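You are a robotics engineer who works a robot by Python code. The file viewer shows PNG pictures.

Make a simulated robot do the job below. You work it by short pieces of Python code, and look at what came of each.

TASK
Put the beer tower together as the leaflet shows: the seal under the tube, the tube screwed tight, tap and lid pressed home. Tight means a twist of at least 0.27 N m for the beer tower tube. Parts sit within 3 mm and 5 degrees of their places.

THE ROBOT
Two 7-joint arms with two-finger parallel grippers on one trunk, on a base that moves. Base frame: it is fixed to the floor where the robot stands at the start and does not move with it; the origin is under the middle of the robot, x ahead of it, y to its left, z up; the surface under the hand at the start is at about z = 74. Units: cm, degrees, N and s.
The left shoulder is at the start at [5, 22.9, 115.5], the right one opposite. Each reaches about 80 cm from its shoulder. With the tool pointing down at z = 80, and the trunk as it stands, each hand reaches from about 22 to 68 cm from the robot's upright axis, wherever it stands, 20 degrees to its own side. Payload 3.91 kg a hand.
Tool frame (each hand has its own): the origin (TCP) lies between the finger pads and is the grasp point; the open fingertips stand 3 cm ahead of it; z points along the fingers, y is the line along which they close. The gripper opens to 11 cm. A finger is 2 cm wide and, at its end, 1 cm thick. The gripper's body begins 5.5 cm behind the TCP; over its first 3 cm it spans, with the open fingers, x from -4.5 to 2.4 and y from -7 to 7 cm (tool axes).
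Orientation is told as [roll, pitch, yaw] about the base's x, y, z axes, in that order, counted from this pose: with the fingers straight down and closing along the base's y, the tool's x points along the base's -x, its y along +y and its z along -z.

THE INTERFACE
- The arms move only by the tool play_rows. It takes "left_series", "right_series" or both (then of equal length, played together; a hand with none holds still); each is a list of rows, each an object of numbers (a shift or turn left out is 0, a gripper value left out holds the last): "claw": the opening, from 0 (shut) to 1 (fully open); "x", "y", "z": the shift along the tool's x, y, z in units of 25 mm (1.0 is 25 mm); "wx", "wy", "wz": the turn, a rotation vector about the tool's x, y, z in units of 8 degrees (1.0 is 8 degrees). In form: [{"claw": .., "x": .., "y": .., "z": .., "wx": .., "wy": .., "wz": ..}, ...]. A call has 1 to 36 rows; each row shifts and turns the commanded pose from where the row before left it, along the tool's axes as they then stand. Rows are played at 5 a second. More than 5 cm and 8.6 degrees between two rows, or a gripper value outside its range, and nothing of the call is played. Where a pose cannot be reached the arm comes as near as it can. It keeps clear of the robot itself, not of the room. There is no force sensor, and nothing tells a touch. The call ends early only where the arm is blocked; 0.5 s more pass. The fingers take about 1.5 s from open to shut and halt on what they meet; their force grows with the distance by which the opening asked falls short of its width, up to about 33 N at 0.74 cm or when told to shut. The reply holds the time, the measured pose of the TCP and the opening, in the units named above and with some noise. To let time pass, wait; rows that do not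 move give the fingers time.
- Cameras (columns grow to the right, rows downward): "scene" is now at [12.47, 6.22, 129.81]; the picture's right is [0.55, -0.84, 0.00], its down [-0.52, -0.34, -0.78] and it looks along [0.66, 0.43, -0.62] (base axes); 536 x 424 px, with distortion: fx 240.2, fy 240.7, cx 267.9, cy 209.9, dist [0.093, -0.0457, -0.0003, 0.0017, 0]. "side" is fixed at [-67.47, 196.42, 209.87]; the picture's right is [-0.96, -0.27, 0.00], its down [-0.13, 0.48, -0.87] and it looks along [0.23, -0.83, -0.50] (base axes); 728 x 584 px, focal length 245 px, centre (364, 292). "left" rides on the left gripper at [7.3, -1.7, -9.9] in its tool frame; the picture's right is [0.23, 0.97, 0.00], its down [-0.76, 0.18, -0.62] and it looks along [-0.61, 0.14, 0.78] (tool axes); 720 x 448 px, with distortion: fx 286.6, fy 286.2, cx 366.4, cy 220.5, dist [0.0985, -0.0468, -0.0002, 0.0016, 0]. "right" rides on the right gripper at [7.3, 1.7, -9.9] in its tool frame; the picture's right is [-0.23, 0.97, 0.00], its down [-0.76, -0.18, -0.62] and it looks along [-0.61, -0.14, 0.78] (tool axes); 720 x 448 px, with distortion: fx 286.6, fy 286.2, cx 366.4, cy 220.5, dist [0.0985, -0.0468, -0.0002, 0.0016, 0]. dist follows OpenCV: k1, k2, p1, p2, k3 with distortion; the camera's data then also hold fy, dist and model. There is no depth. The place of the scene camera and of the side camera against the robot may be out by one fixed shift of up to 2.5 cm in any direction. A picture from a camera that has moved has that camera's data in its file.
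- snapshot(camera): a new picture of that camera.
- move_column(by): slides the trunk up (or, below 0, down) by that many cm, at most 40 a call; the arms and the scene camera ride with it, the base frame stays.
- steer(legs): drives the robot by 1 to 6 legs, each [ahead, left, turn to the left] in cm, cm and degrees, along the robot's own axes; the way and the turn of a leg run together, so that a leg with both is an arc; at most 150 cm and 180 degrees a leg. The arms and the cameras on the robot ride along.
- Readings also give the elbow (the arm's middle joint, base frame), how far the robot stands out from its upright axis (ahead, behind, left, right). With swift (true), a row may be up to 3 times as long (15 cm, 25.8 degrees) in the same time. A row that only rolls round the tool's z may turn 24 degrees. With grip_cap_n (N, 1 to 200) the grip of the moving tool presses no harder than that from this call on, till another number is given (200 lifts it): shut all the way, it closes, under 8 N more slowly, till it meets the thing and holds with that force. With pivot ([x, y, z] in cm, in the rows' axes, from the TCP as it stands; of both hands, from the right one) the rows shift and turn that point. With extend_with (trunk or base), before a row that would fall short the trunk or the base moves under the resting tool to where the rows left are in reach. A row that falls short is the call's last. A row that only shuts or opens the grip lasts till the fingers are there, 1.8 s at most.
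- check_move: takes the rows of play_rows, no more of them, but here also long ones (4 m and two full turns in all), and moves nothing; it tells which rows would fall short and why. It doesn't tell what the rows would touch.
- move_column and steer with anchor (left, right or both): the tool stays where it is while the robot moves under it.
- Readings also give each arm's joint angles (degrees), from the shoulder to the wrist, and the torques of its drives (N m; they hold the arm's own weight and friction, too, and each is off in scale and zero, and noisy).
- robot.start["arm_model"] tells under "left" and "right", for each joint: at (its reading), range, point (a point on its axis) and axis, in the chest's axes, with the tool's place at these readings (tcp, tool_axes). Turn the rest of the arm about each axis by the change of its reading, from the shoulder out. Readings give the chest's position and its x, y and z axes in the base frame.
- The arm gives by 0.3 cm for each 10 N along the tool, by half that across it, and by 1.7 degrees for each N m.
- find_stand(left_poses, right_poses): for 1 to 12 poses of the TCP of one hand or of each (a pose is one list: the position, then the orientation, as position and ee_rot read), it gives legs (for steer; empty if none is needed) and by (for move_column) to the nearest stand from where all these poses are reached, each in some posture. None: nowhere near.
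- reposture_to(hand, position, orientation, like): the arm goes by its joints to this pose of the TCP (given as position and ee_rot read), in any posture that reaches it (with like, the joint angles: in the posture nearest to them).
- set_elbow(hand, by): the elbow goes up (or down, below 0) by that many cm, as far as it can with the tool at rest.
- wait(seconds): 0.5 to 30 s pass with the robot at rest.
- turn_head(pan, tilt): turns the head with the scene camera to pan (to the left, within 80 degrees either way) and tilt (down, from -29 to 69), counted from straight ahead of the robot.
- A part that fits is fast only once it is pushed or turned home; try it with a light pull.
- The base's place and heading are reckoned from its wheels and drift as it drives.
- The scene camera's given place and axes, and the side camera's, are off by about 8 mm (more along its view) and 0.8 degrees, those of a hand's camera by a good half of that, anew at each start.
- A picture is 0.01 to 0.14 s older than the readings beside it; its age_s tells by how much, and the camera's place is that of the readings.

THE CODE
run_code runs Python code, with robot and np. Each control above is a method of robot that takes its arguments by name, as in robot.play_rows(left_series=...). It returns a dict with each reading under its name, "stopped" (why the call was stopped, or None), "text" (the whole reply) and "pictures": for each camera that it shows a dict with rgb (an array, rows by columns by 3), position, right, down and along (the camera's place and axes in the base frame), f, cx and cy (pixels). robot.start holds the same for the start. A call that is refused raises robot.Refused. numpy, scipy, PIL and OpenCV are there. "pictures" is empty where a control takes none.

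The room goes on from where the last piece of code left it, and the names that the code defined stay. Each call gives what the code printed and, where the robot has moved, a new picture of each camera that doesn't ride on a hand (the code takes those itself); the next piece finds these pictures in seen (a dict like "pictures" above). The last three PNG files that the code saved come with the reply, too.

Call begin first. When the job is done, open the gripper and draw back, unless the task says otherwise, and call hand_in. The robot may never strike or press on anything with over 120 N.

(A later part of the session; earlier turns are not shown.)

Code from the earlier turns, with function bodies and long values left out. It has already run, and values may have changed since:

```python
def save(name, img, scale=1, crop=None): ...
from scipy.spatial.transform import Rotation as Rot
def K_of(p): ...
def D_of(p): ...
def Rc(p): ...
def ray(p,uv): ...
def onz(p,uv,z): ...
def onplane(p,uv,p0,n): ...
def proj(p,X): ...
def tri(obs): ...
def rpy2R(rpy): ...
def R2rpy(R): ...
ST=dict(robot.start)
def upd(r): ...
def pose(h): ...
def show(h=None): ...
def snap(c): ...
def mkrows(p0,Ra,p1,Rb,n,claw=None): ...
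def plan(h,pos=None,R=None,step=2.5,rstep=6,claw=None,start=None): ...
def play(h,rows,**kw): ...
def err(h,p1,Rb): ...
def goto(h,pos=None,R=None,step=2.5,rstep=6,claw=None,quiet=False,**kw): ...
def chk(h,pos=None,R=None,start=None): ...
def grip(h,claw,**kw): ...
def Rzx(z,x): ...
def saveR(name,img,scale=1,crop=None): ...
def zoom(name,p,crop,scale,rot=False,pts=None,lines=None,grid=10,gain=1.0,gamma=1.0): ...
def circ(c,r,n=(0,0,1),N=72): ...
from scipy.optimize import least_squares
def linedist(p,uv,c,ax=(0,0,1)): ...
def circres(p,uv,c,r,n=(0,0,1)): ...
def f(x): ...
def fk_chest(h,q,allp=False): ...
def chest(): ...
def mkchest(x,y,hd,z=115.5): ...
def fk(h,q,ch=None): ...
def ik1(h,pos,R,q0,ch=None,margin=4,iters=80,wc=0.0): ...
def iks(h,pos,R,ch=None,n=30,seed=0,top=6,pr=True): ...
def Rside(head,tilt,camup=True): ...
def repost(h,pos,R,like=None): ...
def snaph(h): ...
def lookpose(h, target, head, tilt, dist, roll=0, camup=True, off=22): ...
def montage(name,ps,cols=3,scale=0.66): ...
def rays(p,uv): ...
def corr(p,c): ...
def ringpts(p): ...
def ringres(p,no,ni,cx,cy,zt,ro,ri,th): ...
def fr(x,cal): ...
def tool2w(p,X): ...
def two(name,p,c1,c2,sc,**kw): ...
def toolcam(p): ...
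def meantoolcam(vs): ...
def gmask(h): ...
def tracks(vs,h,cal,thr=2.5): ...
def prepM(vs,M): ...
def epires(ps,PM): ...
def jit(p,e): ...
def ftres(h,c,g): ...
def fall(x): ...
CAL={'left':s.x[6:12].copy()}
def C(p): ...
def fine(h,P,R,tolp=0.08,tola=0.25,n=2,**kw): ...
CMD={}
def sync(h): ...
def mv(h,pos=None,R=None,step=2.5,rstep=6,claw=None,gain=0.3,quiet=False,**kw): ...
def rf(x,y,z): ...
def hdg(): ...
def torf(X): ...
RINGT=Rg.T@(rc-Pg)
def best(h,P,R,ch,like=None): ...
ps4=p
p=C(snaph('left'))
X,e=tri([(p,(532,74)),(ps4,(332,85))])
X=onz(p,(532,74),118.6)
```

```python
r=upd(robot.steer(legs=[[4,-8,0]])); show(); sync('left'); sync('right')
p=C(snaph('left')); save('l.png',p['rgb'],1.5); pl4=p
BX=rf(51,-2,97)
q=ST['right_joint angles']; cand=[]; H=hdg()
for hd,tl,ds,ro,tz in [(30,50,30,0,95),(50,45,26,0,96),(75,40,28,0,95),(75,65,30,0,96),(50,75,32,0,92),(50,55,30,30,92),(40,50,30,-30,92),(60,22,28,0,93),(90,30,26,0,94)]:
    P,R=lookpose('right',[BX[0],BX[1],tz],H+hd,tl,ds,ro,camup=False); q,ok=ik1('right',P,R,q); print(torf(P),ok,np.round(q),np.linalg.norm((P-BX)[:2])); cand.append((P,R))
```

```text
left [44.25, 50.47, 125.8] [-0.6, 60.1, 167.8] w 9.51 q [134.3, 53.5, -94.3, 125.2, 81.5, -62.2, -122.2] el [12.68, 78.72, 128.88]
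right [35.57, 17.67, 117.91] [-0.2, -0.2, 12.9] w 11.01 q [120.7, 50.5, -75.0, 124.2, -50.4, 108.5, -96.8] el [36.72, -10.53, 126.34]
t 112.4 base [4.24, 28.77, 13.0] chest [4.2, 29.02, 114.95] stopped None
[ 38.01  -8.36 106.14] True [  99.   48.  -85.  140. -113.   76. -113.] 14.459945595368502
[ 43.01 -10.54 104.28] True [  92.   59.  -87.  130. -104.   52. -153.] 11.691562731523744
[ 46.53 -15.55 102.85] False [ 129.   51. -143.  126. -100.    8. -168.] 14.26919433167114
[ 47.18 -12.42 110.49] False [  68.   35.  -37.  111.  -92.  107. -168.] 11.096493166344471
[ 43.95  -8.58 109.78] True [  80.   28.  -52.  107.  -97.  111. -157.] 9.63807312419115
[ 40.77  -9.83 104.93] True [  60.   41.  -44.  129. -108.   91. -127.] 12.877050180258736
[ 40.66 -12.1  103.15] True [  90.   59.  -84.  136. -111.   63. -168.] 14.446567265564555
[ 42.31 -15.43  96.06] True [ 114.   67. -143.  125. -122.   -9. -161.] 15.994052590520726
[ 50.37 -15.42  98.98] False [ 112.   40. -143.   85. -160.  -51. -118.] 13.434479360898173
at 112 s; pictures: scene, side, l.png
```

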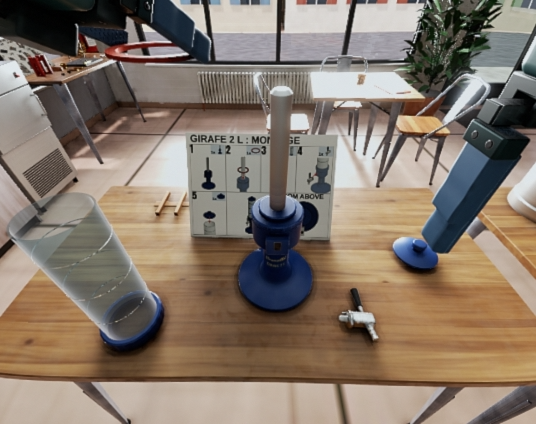

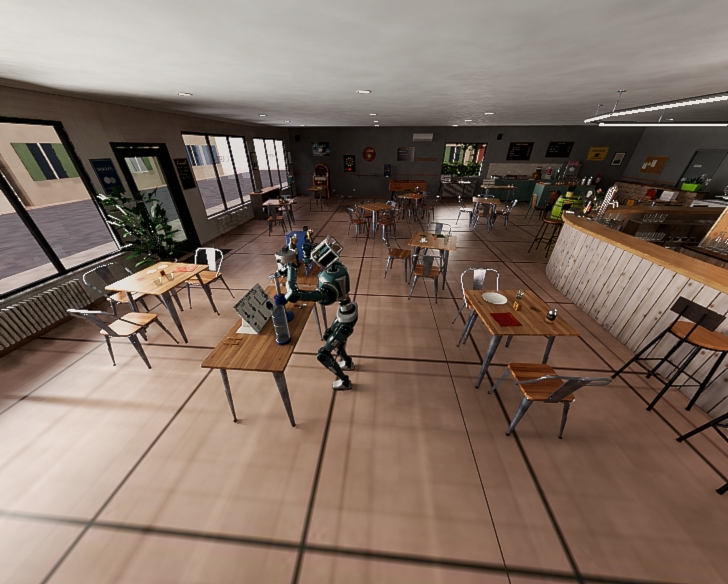

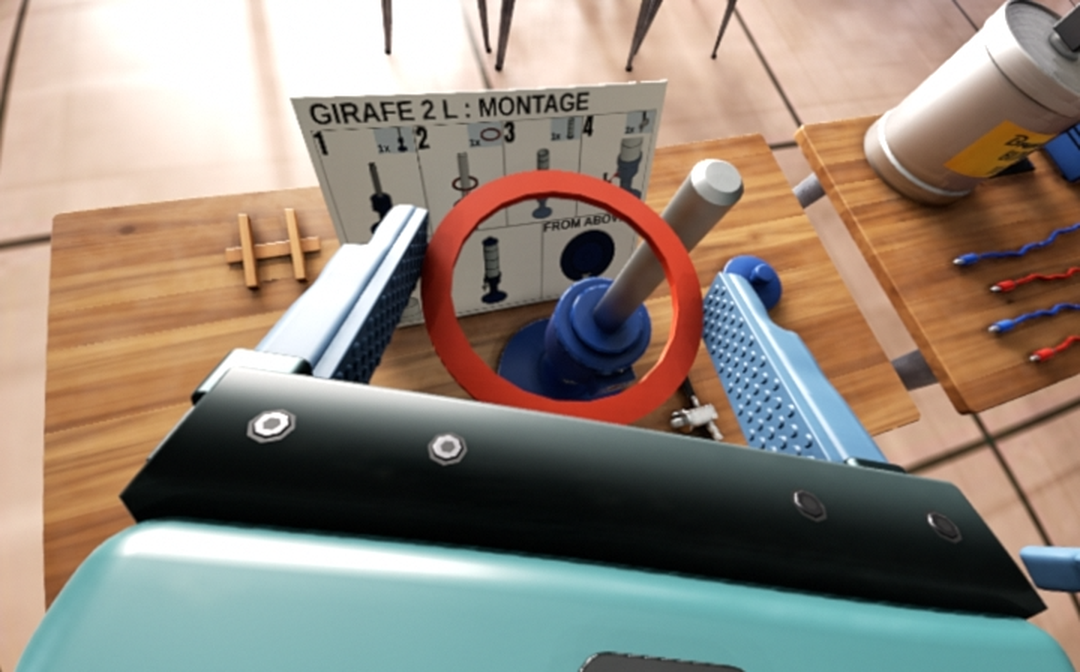

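```python
X=onz(pl4,(718/1.5,179/1.5),118.3); print(torf(X)); X=onz(pl4,(608/1.5,312/1.5),97.55); print(X,torf(X))
BX=np.array([X[0],X[1],97.])
q=[60,45,-85,110,-10,-40,-90]; cand=[]
for hd,tl,ds,ro,tz in [(50,10,32,0,96),(30,15,30,0,95),(20,-5,28,0,94),(55,-5,27,0,94),(85,0,28,0,94),(85,25,32,0,94),(60,20,32,35,90),(50,15,32,-35,90),(45,35,38,0,88),(60,5,30,0,82)]:
    P,R=lookpose('right',[BX[0],BX[1],tz],H+hd,tl,ds,ro,camup=True); q,ok=ik1('right',P,R,q); print(torf(P),ok,np.round(q),round(np.linalg.norm((P-BX)[:2]),1),torf(fk('right',q)[2][3])); cand.append((P,R,q))
```

```text
[ 52.57  -2.03 118.3 ]
[56.49 38.53 97.55] [53.09 -2.48 97.55]
[ 42.06 -17.44 103.98] True [ 66.  84. -82. 134. -10.  -1. -93.] 18.6 [ 10.03 -53.48 112.95]
[ 39.56 -11.43 103.37] False [  65.   63.  -84.  140.   -2.  -45. -101.] 16.2 [ 19.38 -49.65 108.46]
[38.17 -8.77 95.74] True [ 35.  49. -88. 135. -60. -67. -85.] 16.2 [ 17.44 -45.02  97.04]
[ 44.95 -15.36  95.45] True [  52.   68.  -88.  113. -126.  -29.    7.] 15.2 [ 15.74 -50.86 106.72]
[ 52.51 -18.45  97.15] True [  84.   50. -116.   74. -160.  -66.   57.] 16.0 [ 26.01 -45.58 111.96]
[ 52.87 -18.37 106.51] False [ 119.   43. -143.   81. -160.  -58.   71.] 15.9 [ 26.34 -43.15 124.87]
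[ 47.53 -19.35  99.66] True [ 119.   67. -143.  114. -159.  -19.   97.] 17.8 [ 17.37 -50.91 120.09]
[ 40.33 -15.04  99.4 ] True [  43.   79.  -65.  136. -160.    9.   15.] 17.9 [ 10.99 -52.91 109.68]
[ 42.49 -15.49 108.08] True [  78.   72.  -67.  135. -104.   49.   24.] 16.8 [ 16.27 -51.79 113.32]
[ 45.25 -18.04  87.43] True [  64.   65. -108.  101. -138.  -35.   20.] 17.4 [ 18.23 -50.08 107.81]
at 112 s; pictures: none, as the robot has not moved
```

```python
Rp=Rside(H-32,30)
def ringto(c,**kw): return mv('left',np.array(c)-Rp@RINGT,Rp,**kw)
ringto([BX[0]-0.3,BX[1]+0.2,122.5],step=1.5,rstep=3)
p=C(snaph('left')); a1=p
zoom('a.png',p,(220,60,560,300),4,lines=[circ([BX[0],BX[1],118.3],1.56),circ([BX[0],BX[1],97.55],3.7)])
```

```text
left at [54.53, 39.24, 124.37] err [ 0.05  0.05 -0.15] [ 0.05 -0.02  0.27] w 9.51 q [124.8, 28.5, -95.5, 104.3, 74.6, -53.1, -121.5]
at 115 s; pictures: scene, side, a.png
```

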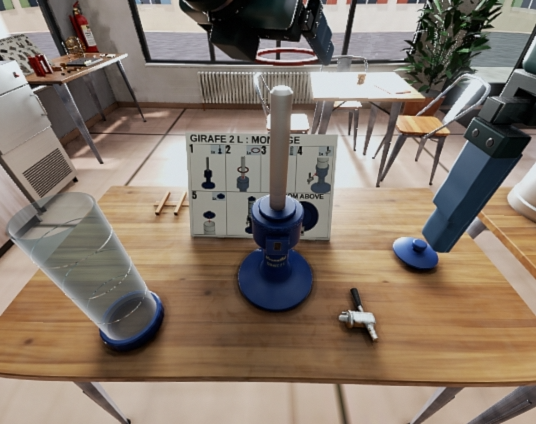

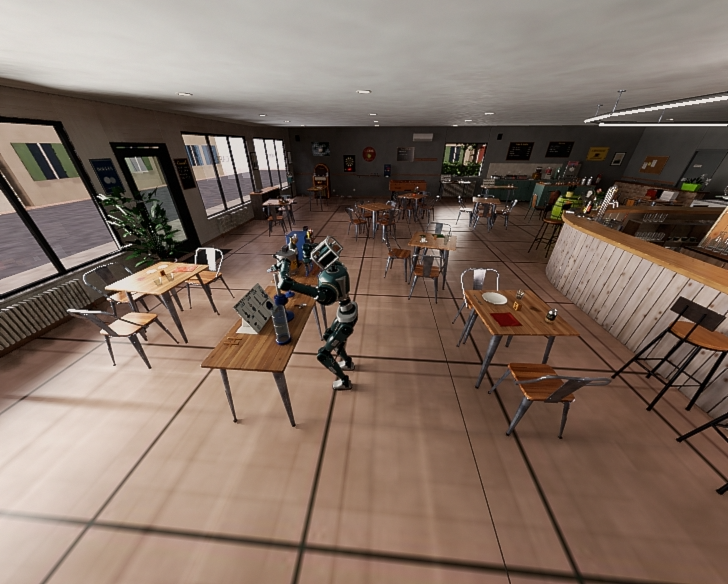

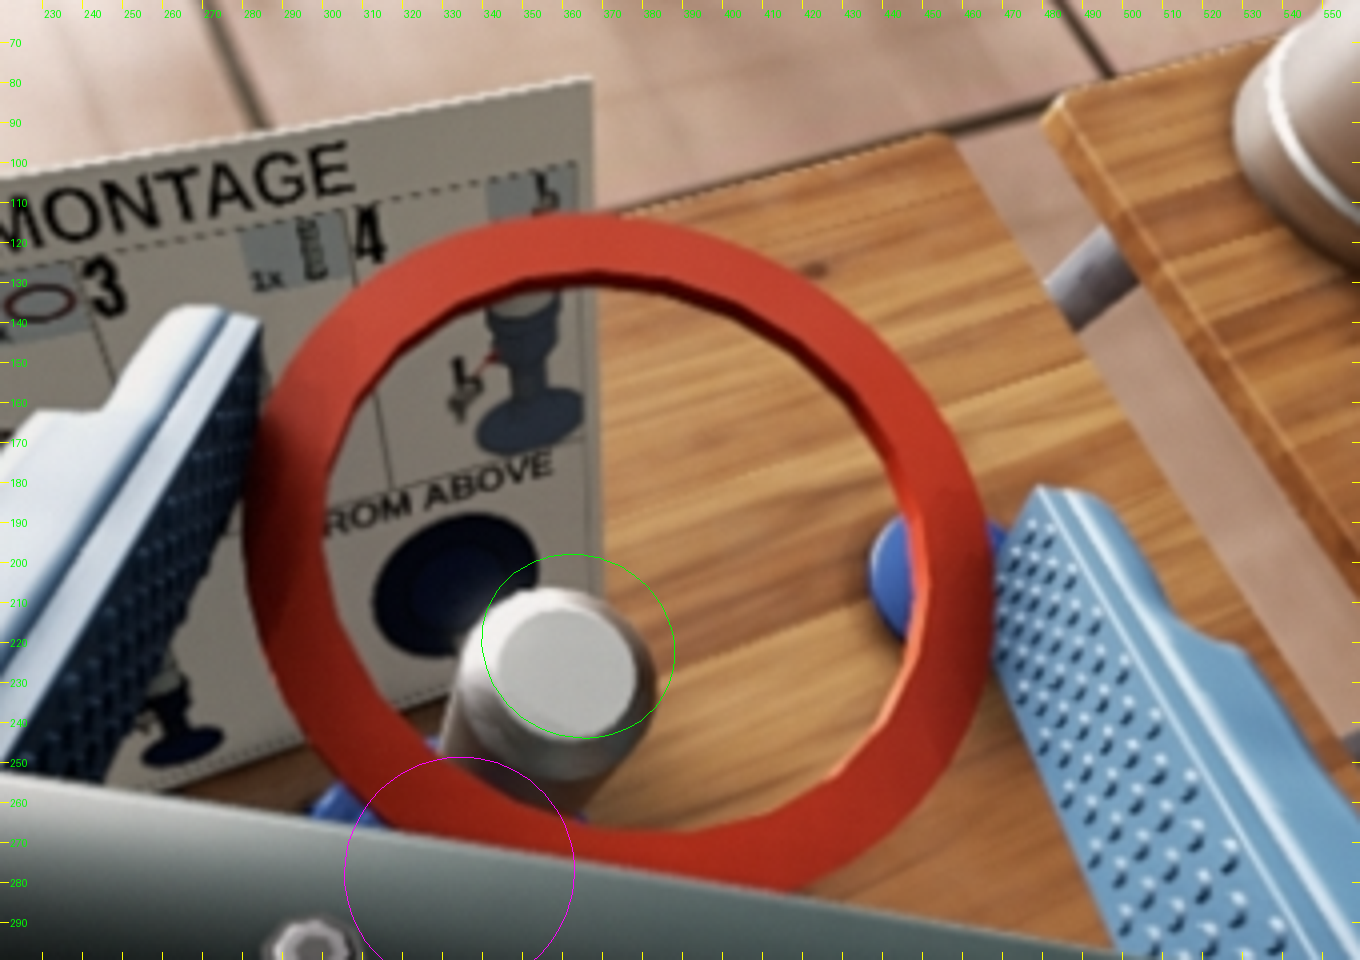

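```python
X,e=tri([(a1,(361.2,228)),(pl4,(478.7,119.3))]); print(X,e)
BX[:2]=X[:2]
ringto([BX[0],BX[1],121],step=1)
ringto([BX[0],BX[1],112],step=1)
p=C(snaph('left')); a2=p
zoom('a.png',p,(220,60,560,300),3,lines=[circ([BX[0],BX[1],97.55],3.7)])
```

```text
[ 56.02  38.79 118.19] [0.04516484022283148, 0.04516484022283911]
left at [54.31, 39.39, 122.93] err [ 0.1  -0.05 -0.21] [-0.   -0.    0.18] w 9.51 q [123.3, 29.4, -96.7, 107.0, 70.9, -52.2, -118.6]
left at [54.52, 39.44, 113.84] err [-0.11 -0.1  -0.12] [0.11 0.17 0.27] w 9.51 q [113.7, 30.2, -101.1, 114.0, 52.5, -50.8, -106.8]
at 119 s; pictures: scene, side, a.png
```

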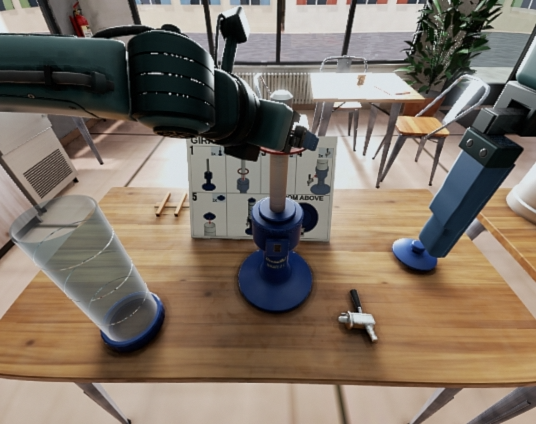

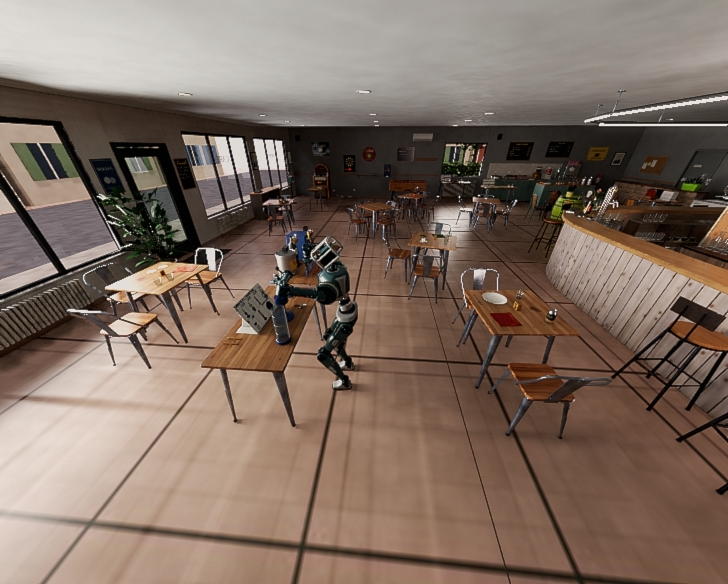

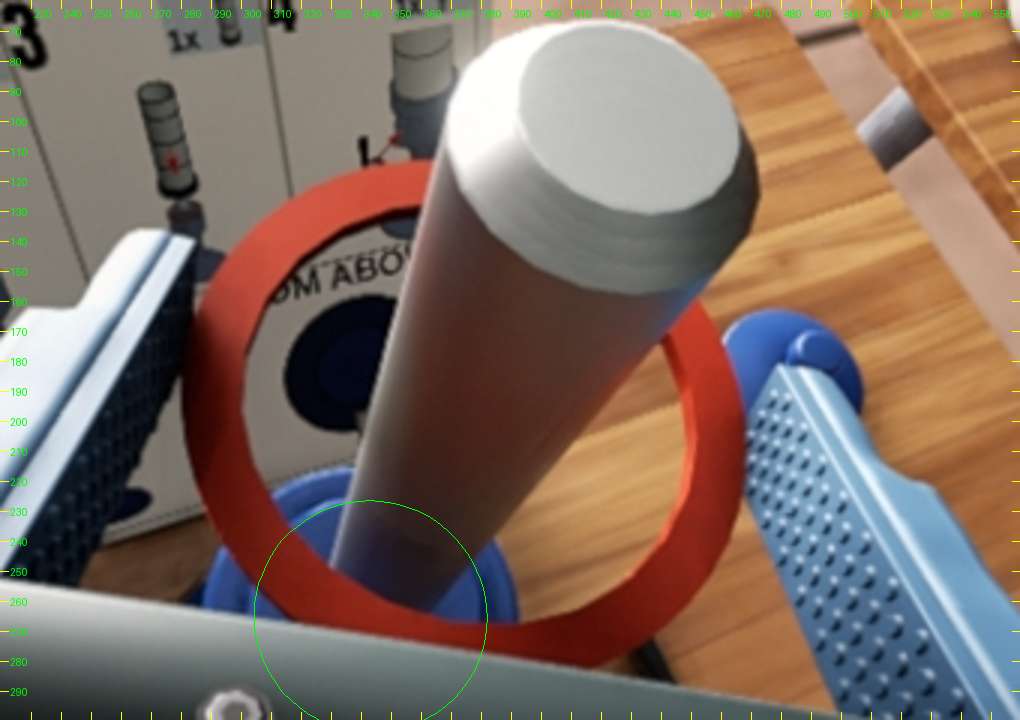

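```python
show('left'); print(torf(ST['left_elbow']))
ps5=snap('scene')
js=zoom('a.png',ps5,(0,170,340,370),4,lines=[circ([BX[0],BX[1],97.55],3.7),circ([BX[0],BX[1],75],9.7),circ([BX[0],BX[1],96.55],5.2)])
zoom('b.png',pl4,(0,0,720,448),2,grid=40)
```

```text
left [54.52, 39.44, 113.84] [0.1, 60.2, 160.8] w 9.51 q [113.7, 30.2, -101.1, 114.0, 52.5, -50.8, -106.8] el [25.77, 71.6, 126.07]
t 118.9 base [4.26, 28.74, 13.0] chest [4.37, 28.88, 115.3] stopped None
[ 30.45  36.82 126.07]
at 119 s; pictures: a.png, b.png
```

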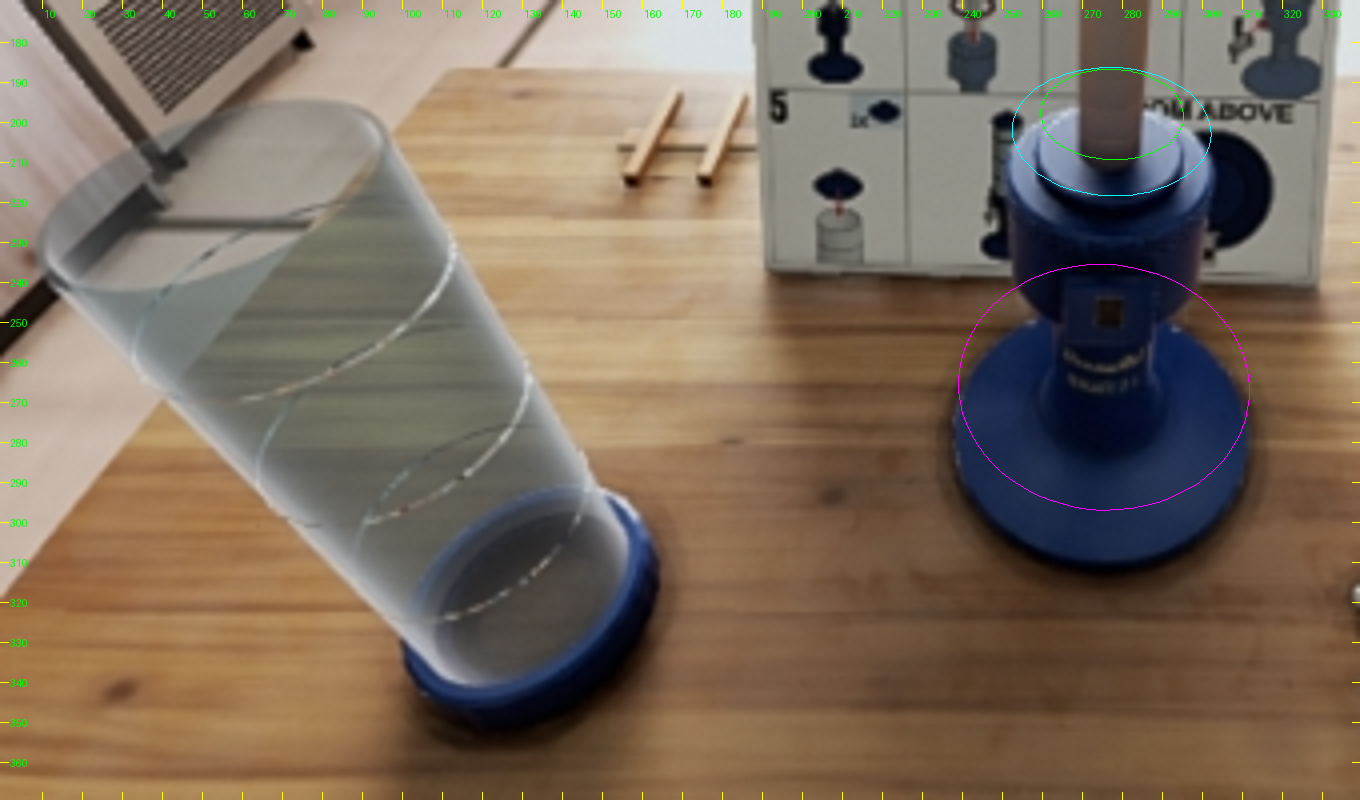

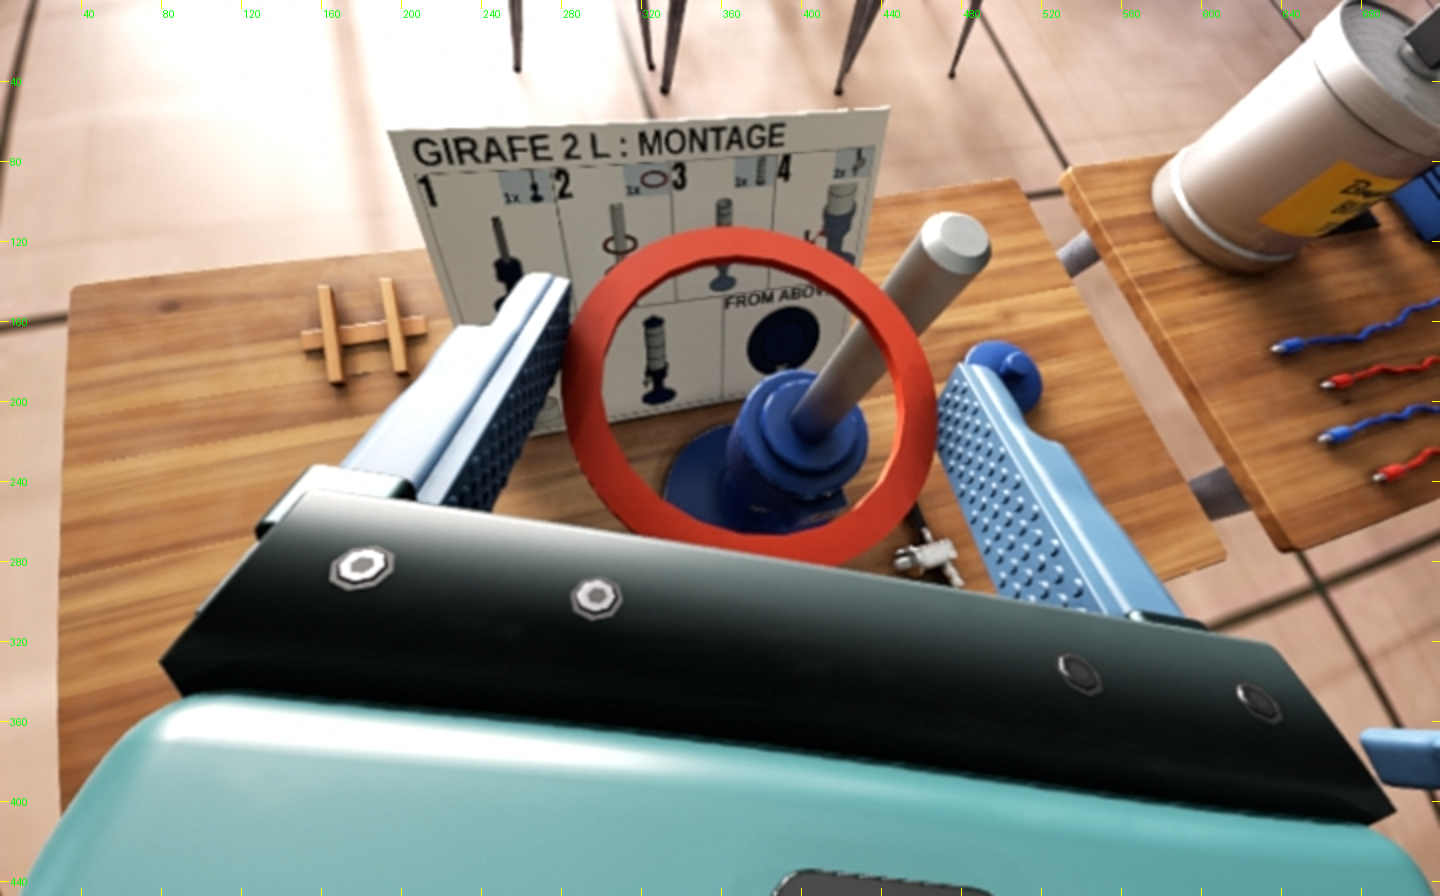

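```python
psq=seen['scene']
lfTL,e1=tri([(pl4,(193.5,64.5)),(a1,(0,0))]) if False else (None,None)
pts3=[np.array([BX[0],BX[1],97.55]),np.array([BX[0],BX[1],74.8]),onz(pl4,(36,143),74.1),onz(pl4,(85,152),74.1),onz(pl4,(169,190),75.4),onz(pl4,(507,182),78.9),onz(pl4,(467,277),77)]
uvs=[js(1110,150),js(1102,437),js(447,68),js(522,94),js(632,176),(418,246),(361,318)]
def fs(c): return np.r_[((proj(corr(ps5,c),pts3)-np.array(uvs))/1.2).ravel(),c[:3]/1.7,c[3:]/0.6]
s=least_squares(fs,np.zeros(6)); print(s.x,s.fun); CAL['scene']=s.x
def CS(p): return corr(p,CAL['scene'])
p=CS(ps5)
sil=[js(45,275),js(250,480),js(400,635),js(385,130),js(500,320),js(600,485)]
top=[js(42,245),js(100,165),js(200,112),js(310,100),js(380,120),js(75,287),js(200,275)]
colb=[js(402,650),js(430,705),js(500,728),js(600,680),js(655,590)]
def ft_(x):
    return [(abs(linedist(p,uv,[x[0],x[1],0]))-x[2])*4 for uv in sil]+[circres(p,uv,[x[0],x[1],x[3]],x[2]) for uv in top]+[circres(p,uv,[x[0],x[1],74.1],x[4]) for uv in colb[1:4]]
T0=rf(41,29,0)
s=least_squares(ft_,[T0[0],T0[1],4.9,107,5.9]); print(s.x,s.fun); TU=s.x; print(torf([TU[0],TU[1],0]))
zoom('a.png',p,(0,170,340,370),4,lines=[circ([BX[0],BX[1],97.55],3.7),circ([BX[0],BX[1],74.8],9.7),circ([TU[0],TU[1],TU[3]],TU[2]),circ([TU[0],TU[1],74.1],TU[4]),circ([TU[0],TU[1],77],TU[4])])
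```

```text
[ 0.04 -1.51  2.45  0.95  0.15 -0.07] [ 0.1   1.31 -0.22 -2.73  0.22  0.15  0.18 -0.05 -0.31 -0.03 -0.31 -0.79  0.28  1.3   0.03 -0.89  1.44  1.58  0.25 -0.12]
[ 38.79  66.77   4.87 105.34   6.21] [ 0.53  0.46  1.02 -0.05 -0.06  0.35  0.86  0.16  0.82  0.72  0.22  0.31  0.82  0.05  0.22  0.2 ]
[42.05 29.18  0.  ]
at 119 s; pictures: a.png
```

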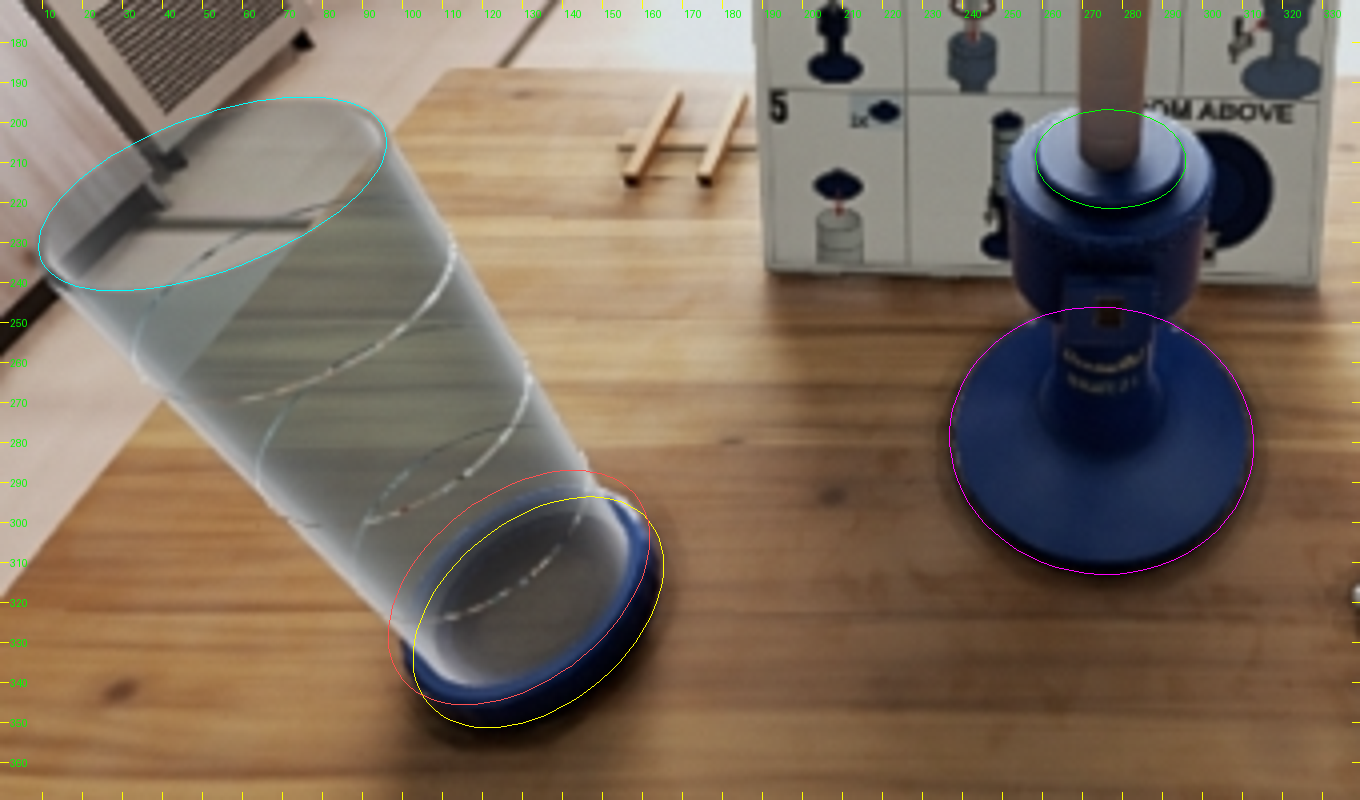

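```python
def cyl_d(X,c,r,z0,z1):
    X=np.atleast_2d(X); dr=np.hypot(X[:,0]-c[0],X[:,1]-c[1])-r; dz=np.maximum(z0-X[:,2],X[:,2]-z1)
    return np.where((dr<0)&(dz<0),np.maximum(dr,dz),np.hypot(np.maximum(dr,0),np.maximum(dz,0)))
def armpts(h,q=None):
    p,R,pts,ax=fk(h,q if q is not None else ST[h+'_joint angles']); t=np.linspace(0,1,12)[:,None]
    return np.vstack([pts[1]+t*(pts[3]-pts[1]),pts[3]+t*(pts[5]-pts[3]),pts[5]+t*(p-10*R[:,2]-pts[5])])
def clr(h,q=None): return round(float(cyl_d(armpts(h,q),TU,4.9,74,107).min()-5.5),1)
for z in(108,104,101):
    ringto([BX[0],BX[1],z],step=1); print('clearance',clr('left'),torf(ST['left_elbow']))
    if clr('left')<3: break
p=C(snaph('left')); a3=p
ja3=zoom('a.png',p,(240,80,520,300),5,lines=[circ([BX[0],BX[1],97.55],3.7),circ([BX[0],BX[1],96.55],5.2),circ([BX[0],BX[1],97.55],1.56)],gamma=0.7)
```

```text
left at [54.34, 39.22, 109.79] err [ 0.07  0.12 -0.07] [-0.05  0.02 -0.31] w 9.51 q [108.9, 29.7, -103.8, 115.7, 43.3, -51.1, -101.0]
clearance 10.3 [ 31.39  36.45 124.42]
left at [54.49, 39.37, 105.79] err [-0.08 -0.03 -0.07] [-0.05  0.02 -0.31] w 9.51 q [103.3, 29.5, -105.5, 116.1, 35.0, -51.3, -97.6]
clearance 7.1 [ 32.38  36.58 121.59]
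left at [54.36, 39.31, 102.63] err [0.05 0.03 0.09] [0.03 0.09 0.18] w 9.51 q [99.1, 29.4, -106.7, 115.8, 29.1, -50.8, -95.7]
clearance 4.8 [ 32.52  36.53 119.57]
at 123 s; pictures: scene, side, a.png
```

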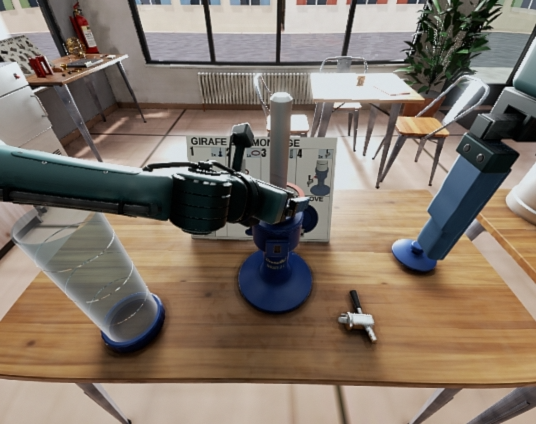

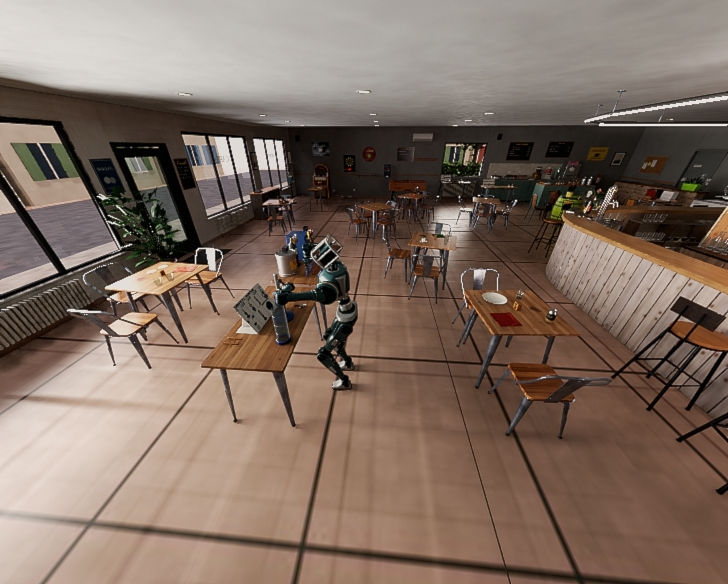

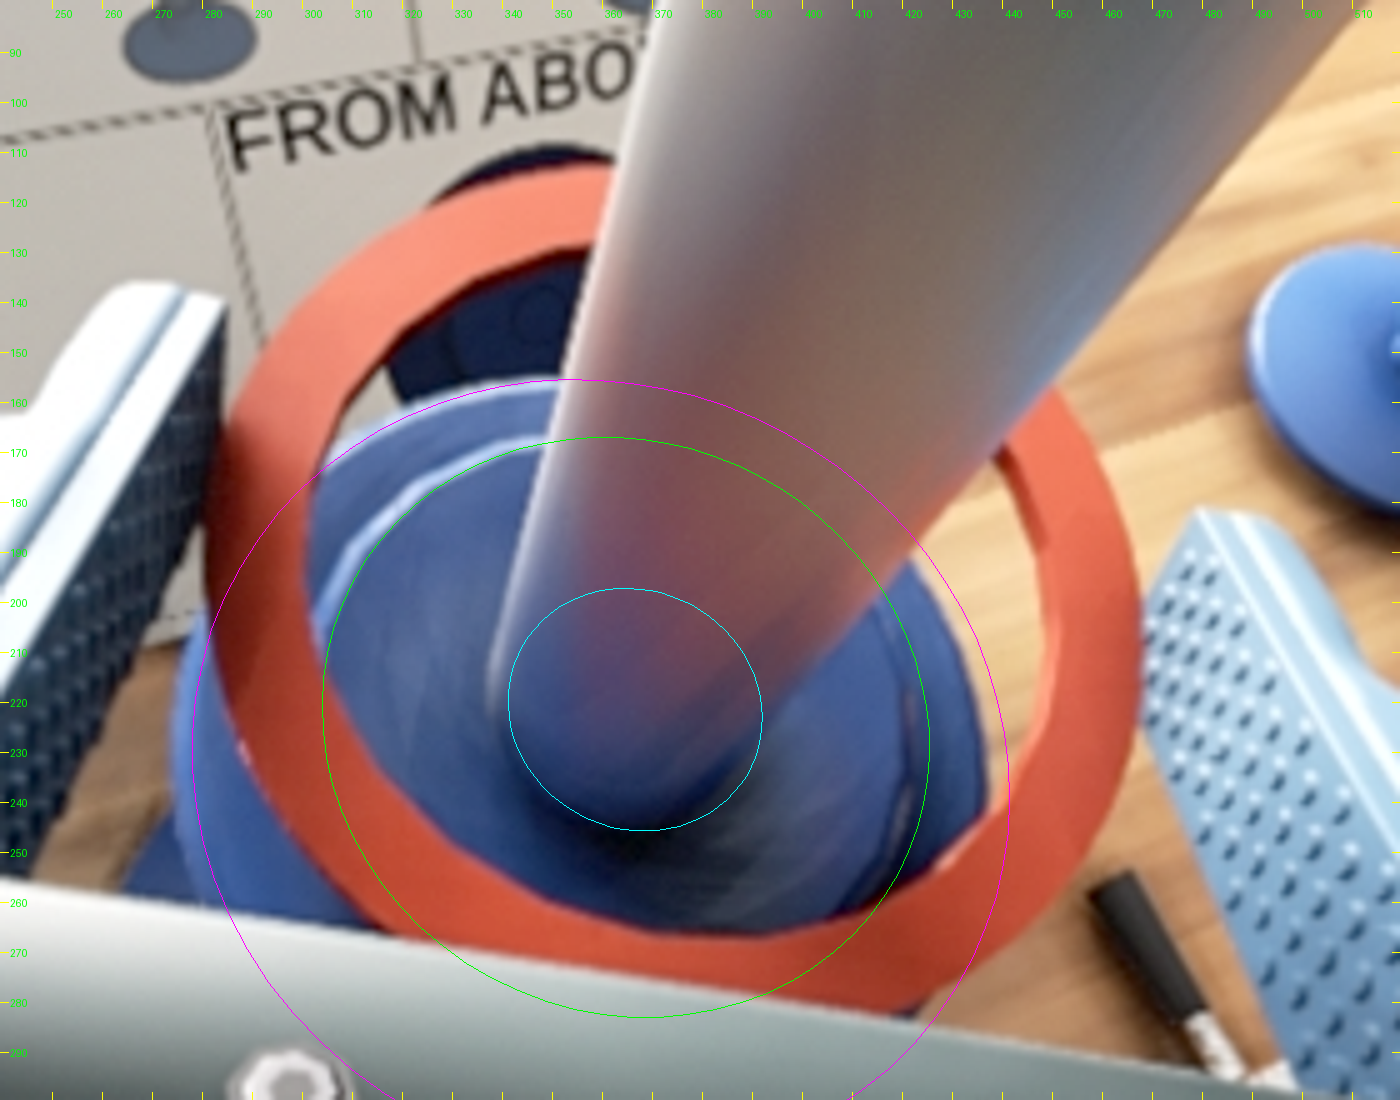

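```python
r=upd(robot.set_elbow(hand='left',by=4)); print(clr('left')); show('left')
ringto([BX[0],BX[1],99],step=0.7); print(clr('left'))
p=C(snaph('left')); a4=p
ja4=zoom('a.png',p,(240,80,520,300),5,gamma=0.7)
```

```text
6.5
left [54.39, 39.36, 102.62] [0.2, 60.0, 161.1] w 9.51 q [107.4, 26.9, -115.1, 115.8, 28.7, -47.0, -87.3] el [27.88, 70.42, 123.13]
t 123.7 base [4.26, 28.74, 13.0] chest [4.16, 28.92, 115.3] stopped None
left at [54.35, 39.34, 100.65] err [0.06 0.   0.07] [ 0.06 -0.13  0.15] w 9.51 q [104.2, 26.6, -115.5, 115.3, 24.8, -47.5, -86.0]
5.0
at 125 s; pictures: scene, side, a.png
```

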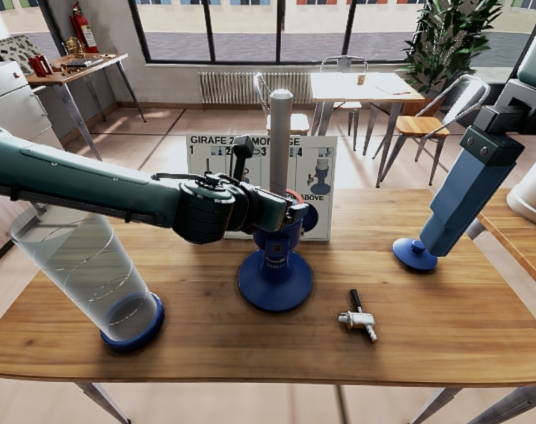

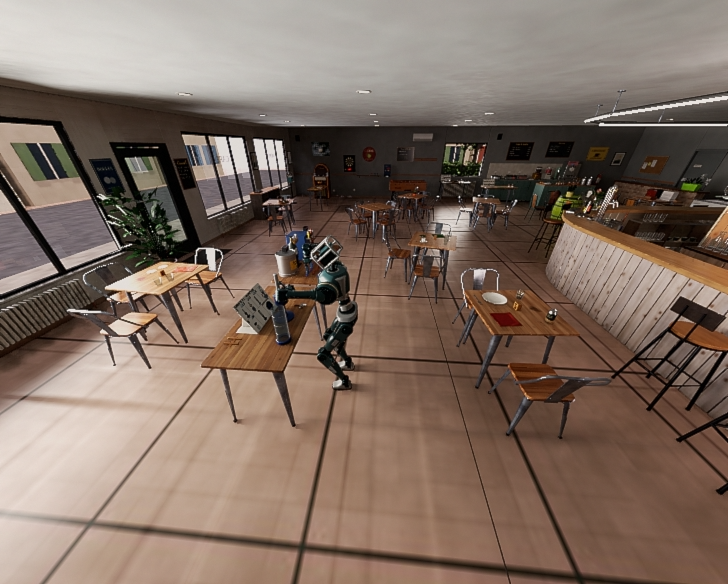

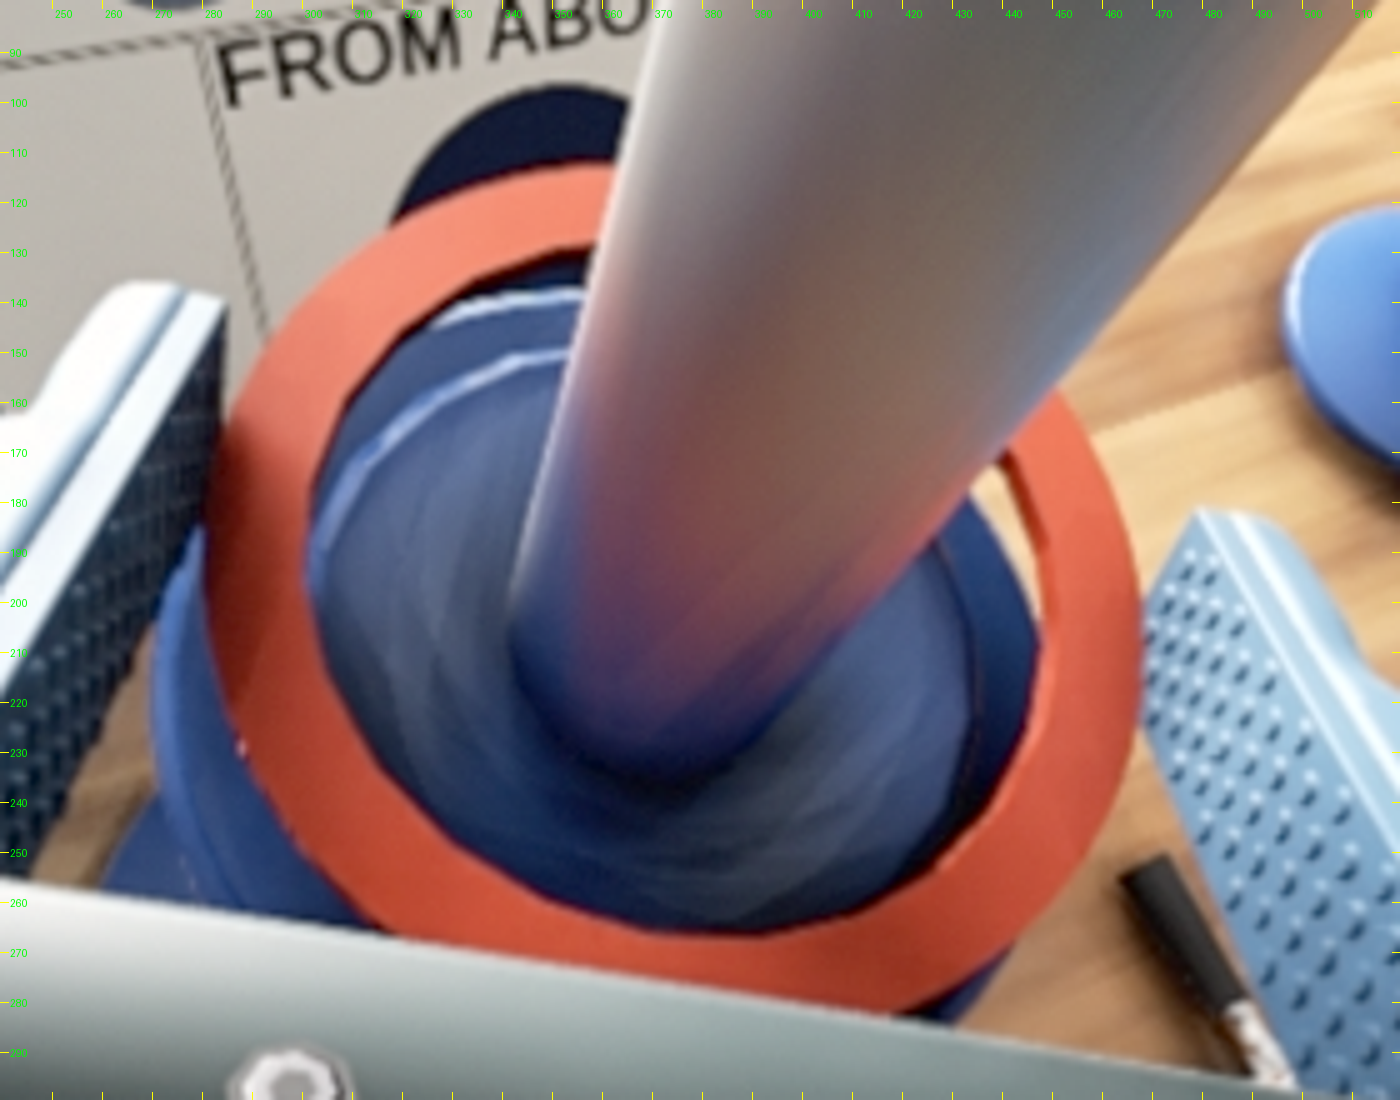

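```python
p=a4
ro=[ja4(*q) for q in[(610,161),(500,173),(400,217),(300,305),(230,425),(205,560),(225,700),(290,835),(370,925),(1058,392),(1110,490),(1143,640),(1125,770),(1050,905),(930,1002)]]
ri=[ja4(*q) for q in[(585,243),(480,270),(400,330),(333,680),(390,780),(520,878),(650,930),(750,936),(860,910)]]
rt=p['tp']+p['tR']@RINGT; print('ring nominal',rt)
def fr2(x): return [circres(p,uv,x[:3],4.75) for uv in ro]+[circres(p,uv,x[:3],x[3]) for uv in ri]
s=least_squares(fr2,np.r_[rt+[0,0,0.2],3.8]); print('ring top',s.x,s.fun); rg=s.x
sp=[ja4(*q) for q in[(565,347),(510,353),(440,385),(380,432),(335,495),(312,560),(950,570),(975,660),(978,730),(958,810)]]
hd_=[ja4(*q) for q in[(580,285),(500,292),(440,312),(190,545),(160,620),(153,720),(168,800),(975,500),(1010,555),(1035,620)]]
rs_=[ja4(*q) for q in[(617,160),(590,262),(570,345),(535,490),(1330,60),(1200,212),(1060,378),(970,487)]]
rb=[ja4(*q) for q in[(512,640),(540,720),(600,768),(680,780),(750,748)]]
def fb(x): 
    return [circres(p,uv,[x[0],x[1],x[2]-0.15],x[3]) for uv in sp]+[circres(p,uv,[x[0],x[1],x[2]-1.2],5.2) for uv in hd_]+[(abs(linedist(p,uv,[x[0],x[1],0]))-x[4])*20 for uv in rs_]+[0.5*circres(p,uv,[x[0],x[1],x[2]],x[4]) for uv in rb]
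s=least_squares(fb,[BX[0]+.05,BX[1]+.2,97.55,3.7,1.56]); print('base',s.x,s.fun); bs=s.x
print('offset base-ring',bs[:3]-rg[:3])
zoom('a.png',p,(240,80,520,300),4,gamma=0.7,lines=[circ(rg[:3],4.75),circ(rg[:3],rg[3]),circ(bs[:3]-[0,0,.15],bs[3]),circ(bs[:3]-[0,0,1.2],5.2),circ(bs[:3],bs[4])])
```

```text
ring nominal [55.95 38.78 98.93]
ring top [56.28 38.62 98.96  3.79] [0.79 1.42 0.54 0.98 1.53 1.33 0.44 0.95 1.79 0.34 0.67 0.49 0.43 0.07 0.83 0.05 0.98 0.1  0.15 0.33 1.19 0.02 0.14 0.04]
base [56.08 38.85 97.63  3.73  1.61] [ 0.41  0.64  0.25  0.06  0.47  1.21  0.58  0.14  0.69  1.21  1.07  0.85  0.31  1.54  0.14  0.58  0.38  0.44  0.14  0.53  0.35  0.49  0.32 -0.08 -0.25 -0.39
 -0.41 -0.25  0.75  0.08  0.53  0.55  0.09]
offset base-ring [-0.2   0.23 -1.32]
at 125 s; pictures: a.png
```

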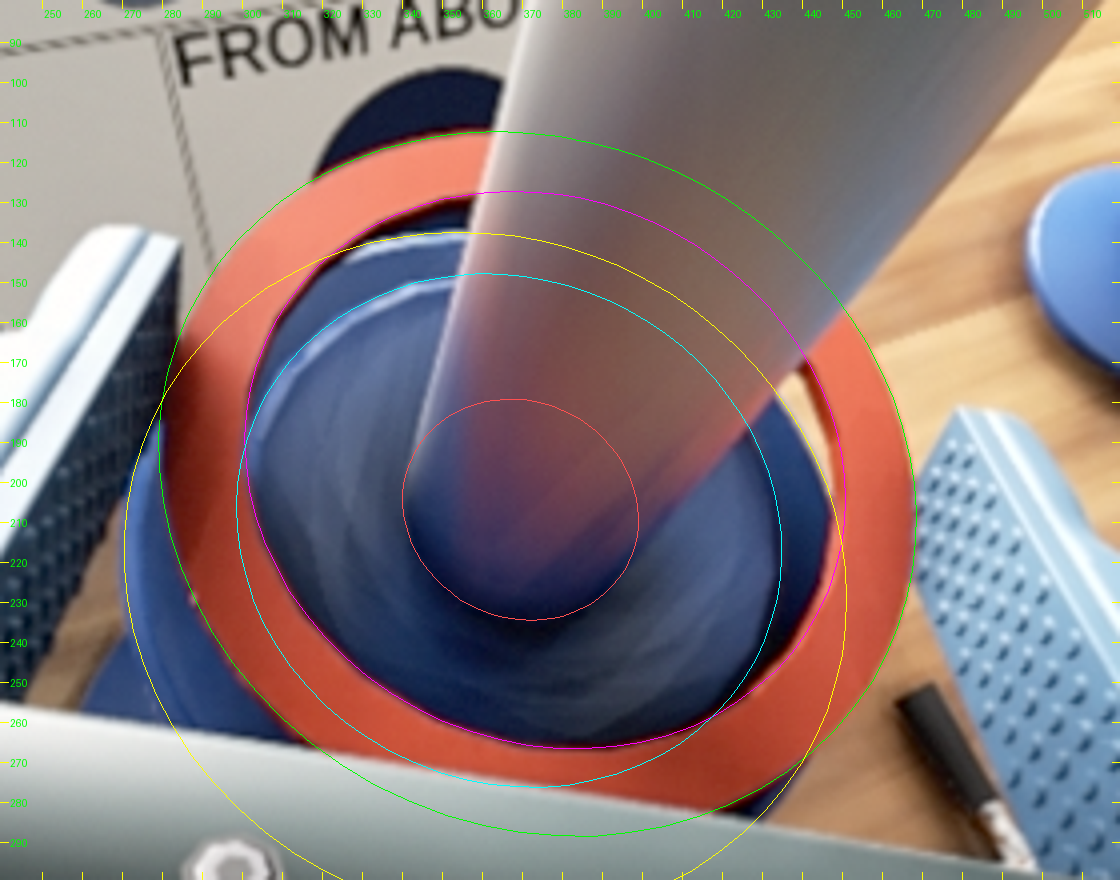

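```python
def nudge(h,d,rot=None,**kw):
    P,R=CMD[h]; kw.setdefault('gain',0); kw.setdefault('step',0.3)
    return mv(h,P+np.array(d,float),R if rot is None else Rot.from_rotvec(np.radians(rot)).as_matrix()@R,**kw)
nudge('left',[-0.2,0.23,-0.8])
p=C(snaph('left')); a5=p
ja5=zoom('a.png',p,(260,100,490,300),6,gamma=0.7)
```

```text
left at [54.19, 39.72, 99.94] err [ 0.   -0.15 -0.04] [0.06 0.12 0.12] w 9.51 q [103.0, 27.2, -115.8, 115.5, 23.0, -47.6, -85.6]
at 126 s; pictures: scene, side, a.png
```

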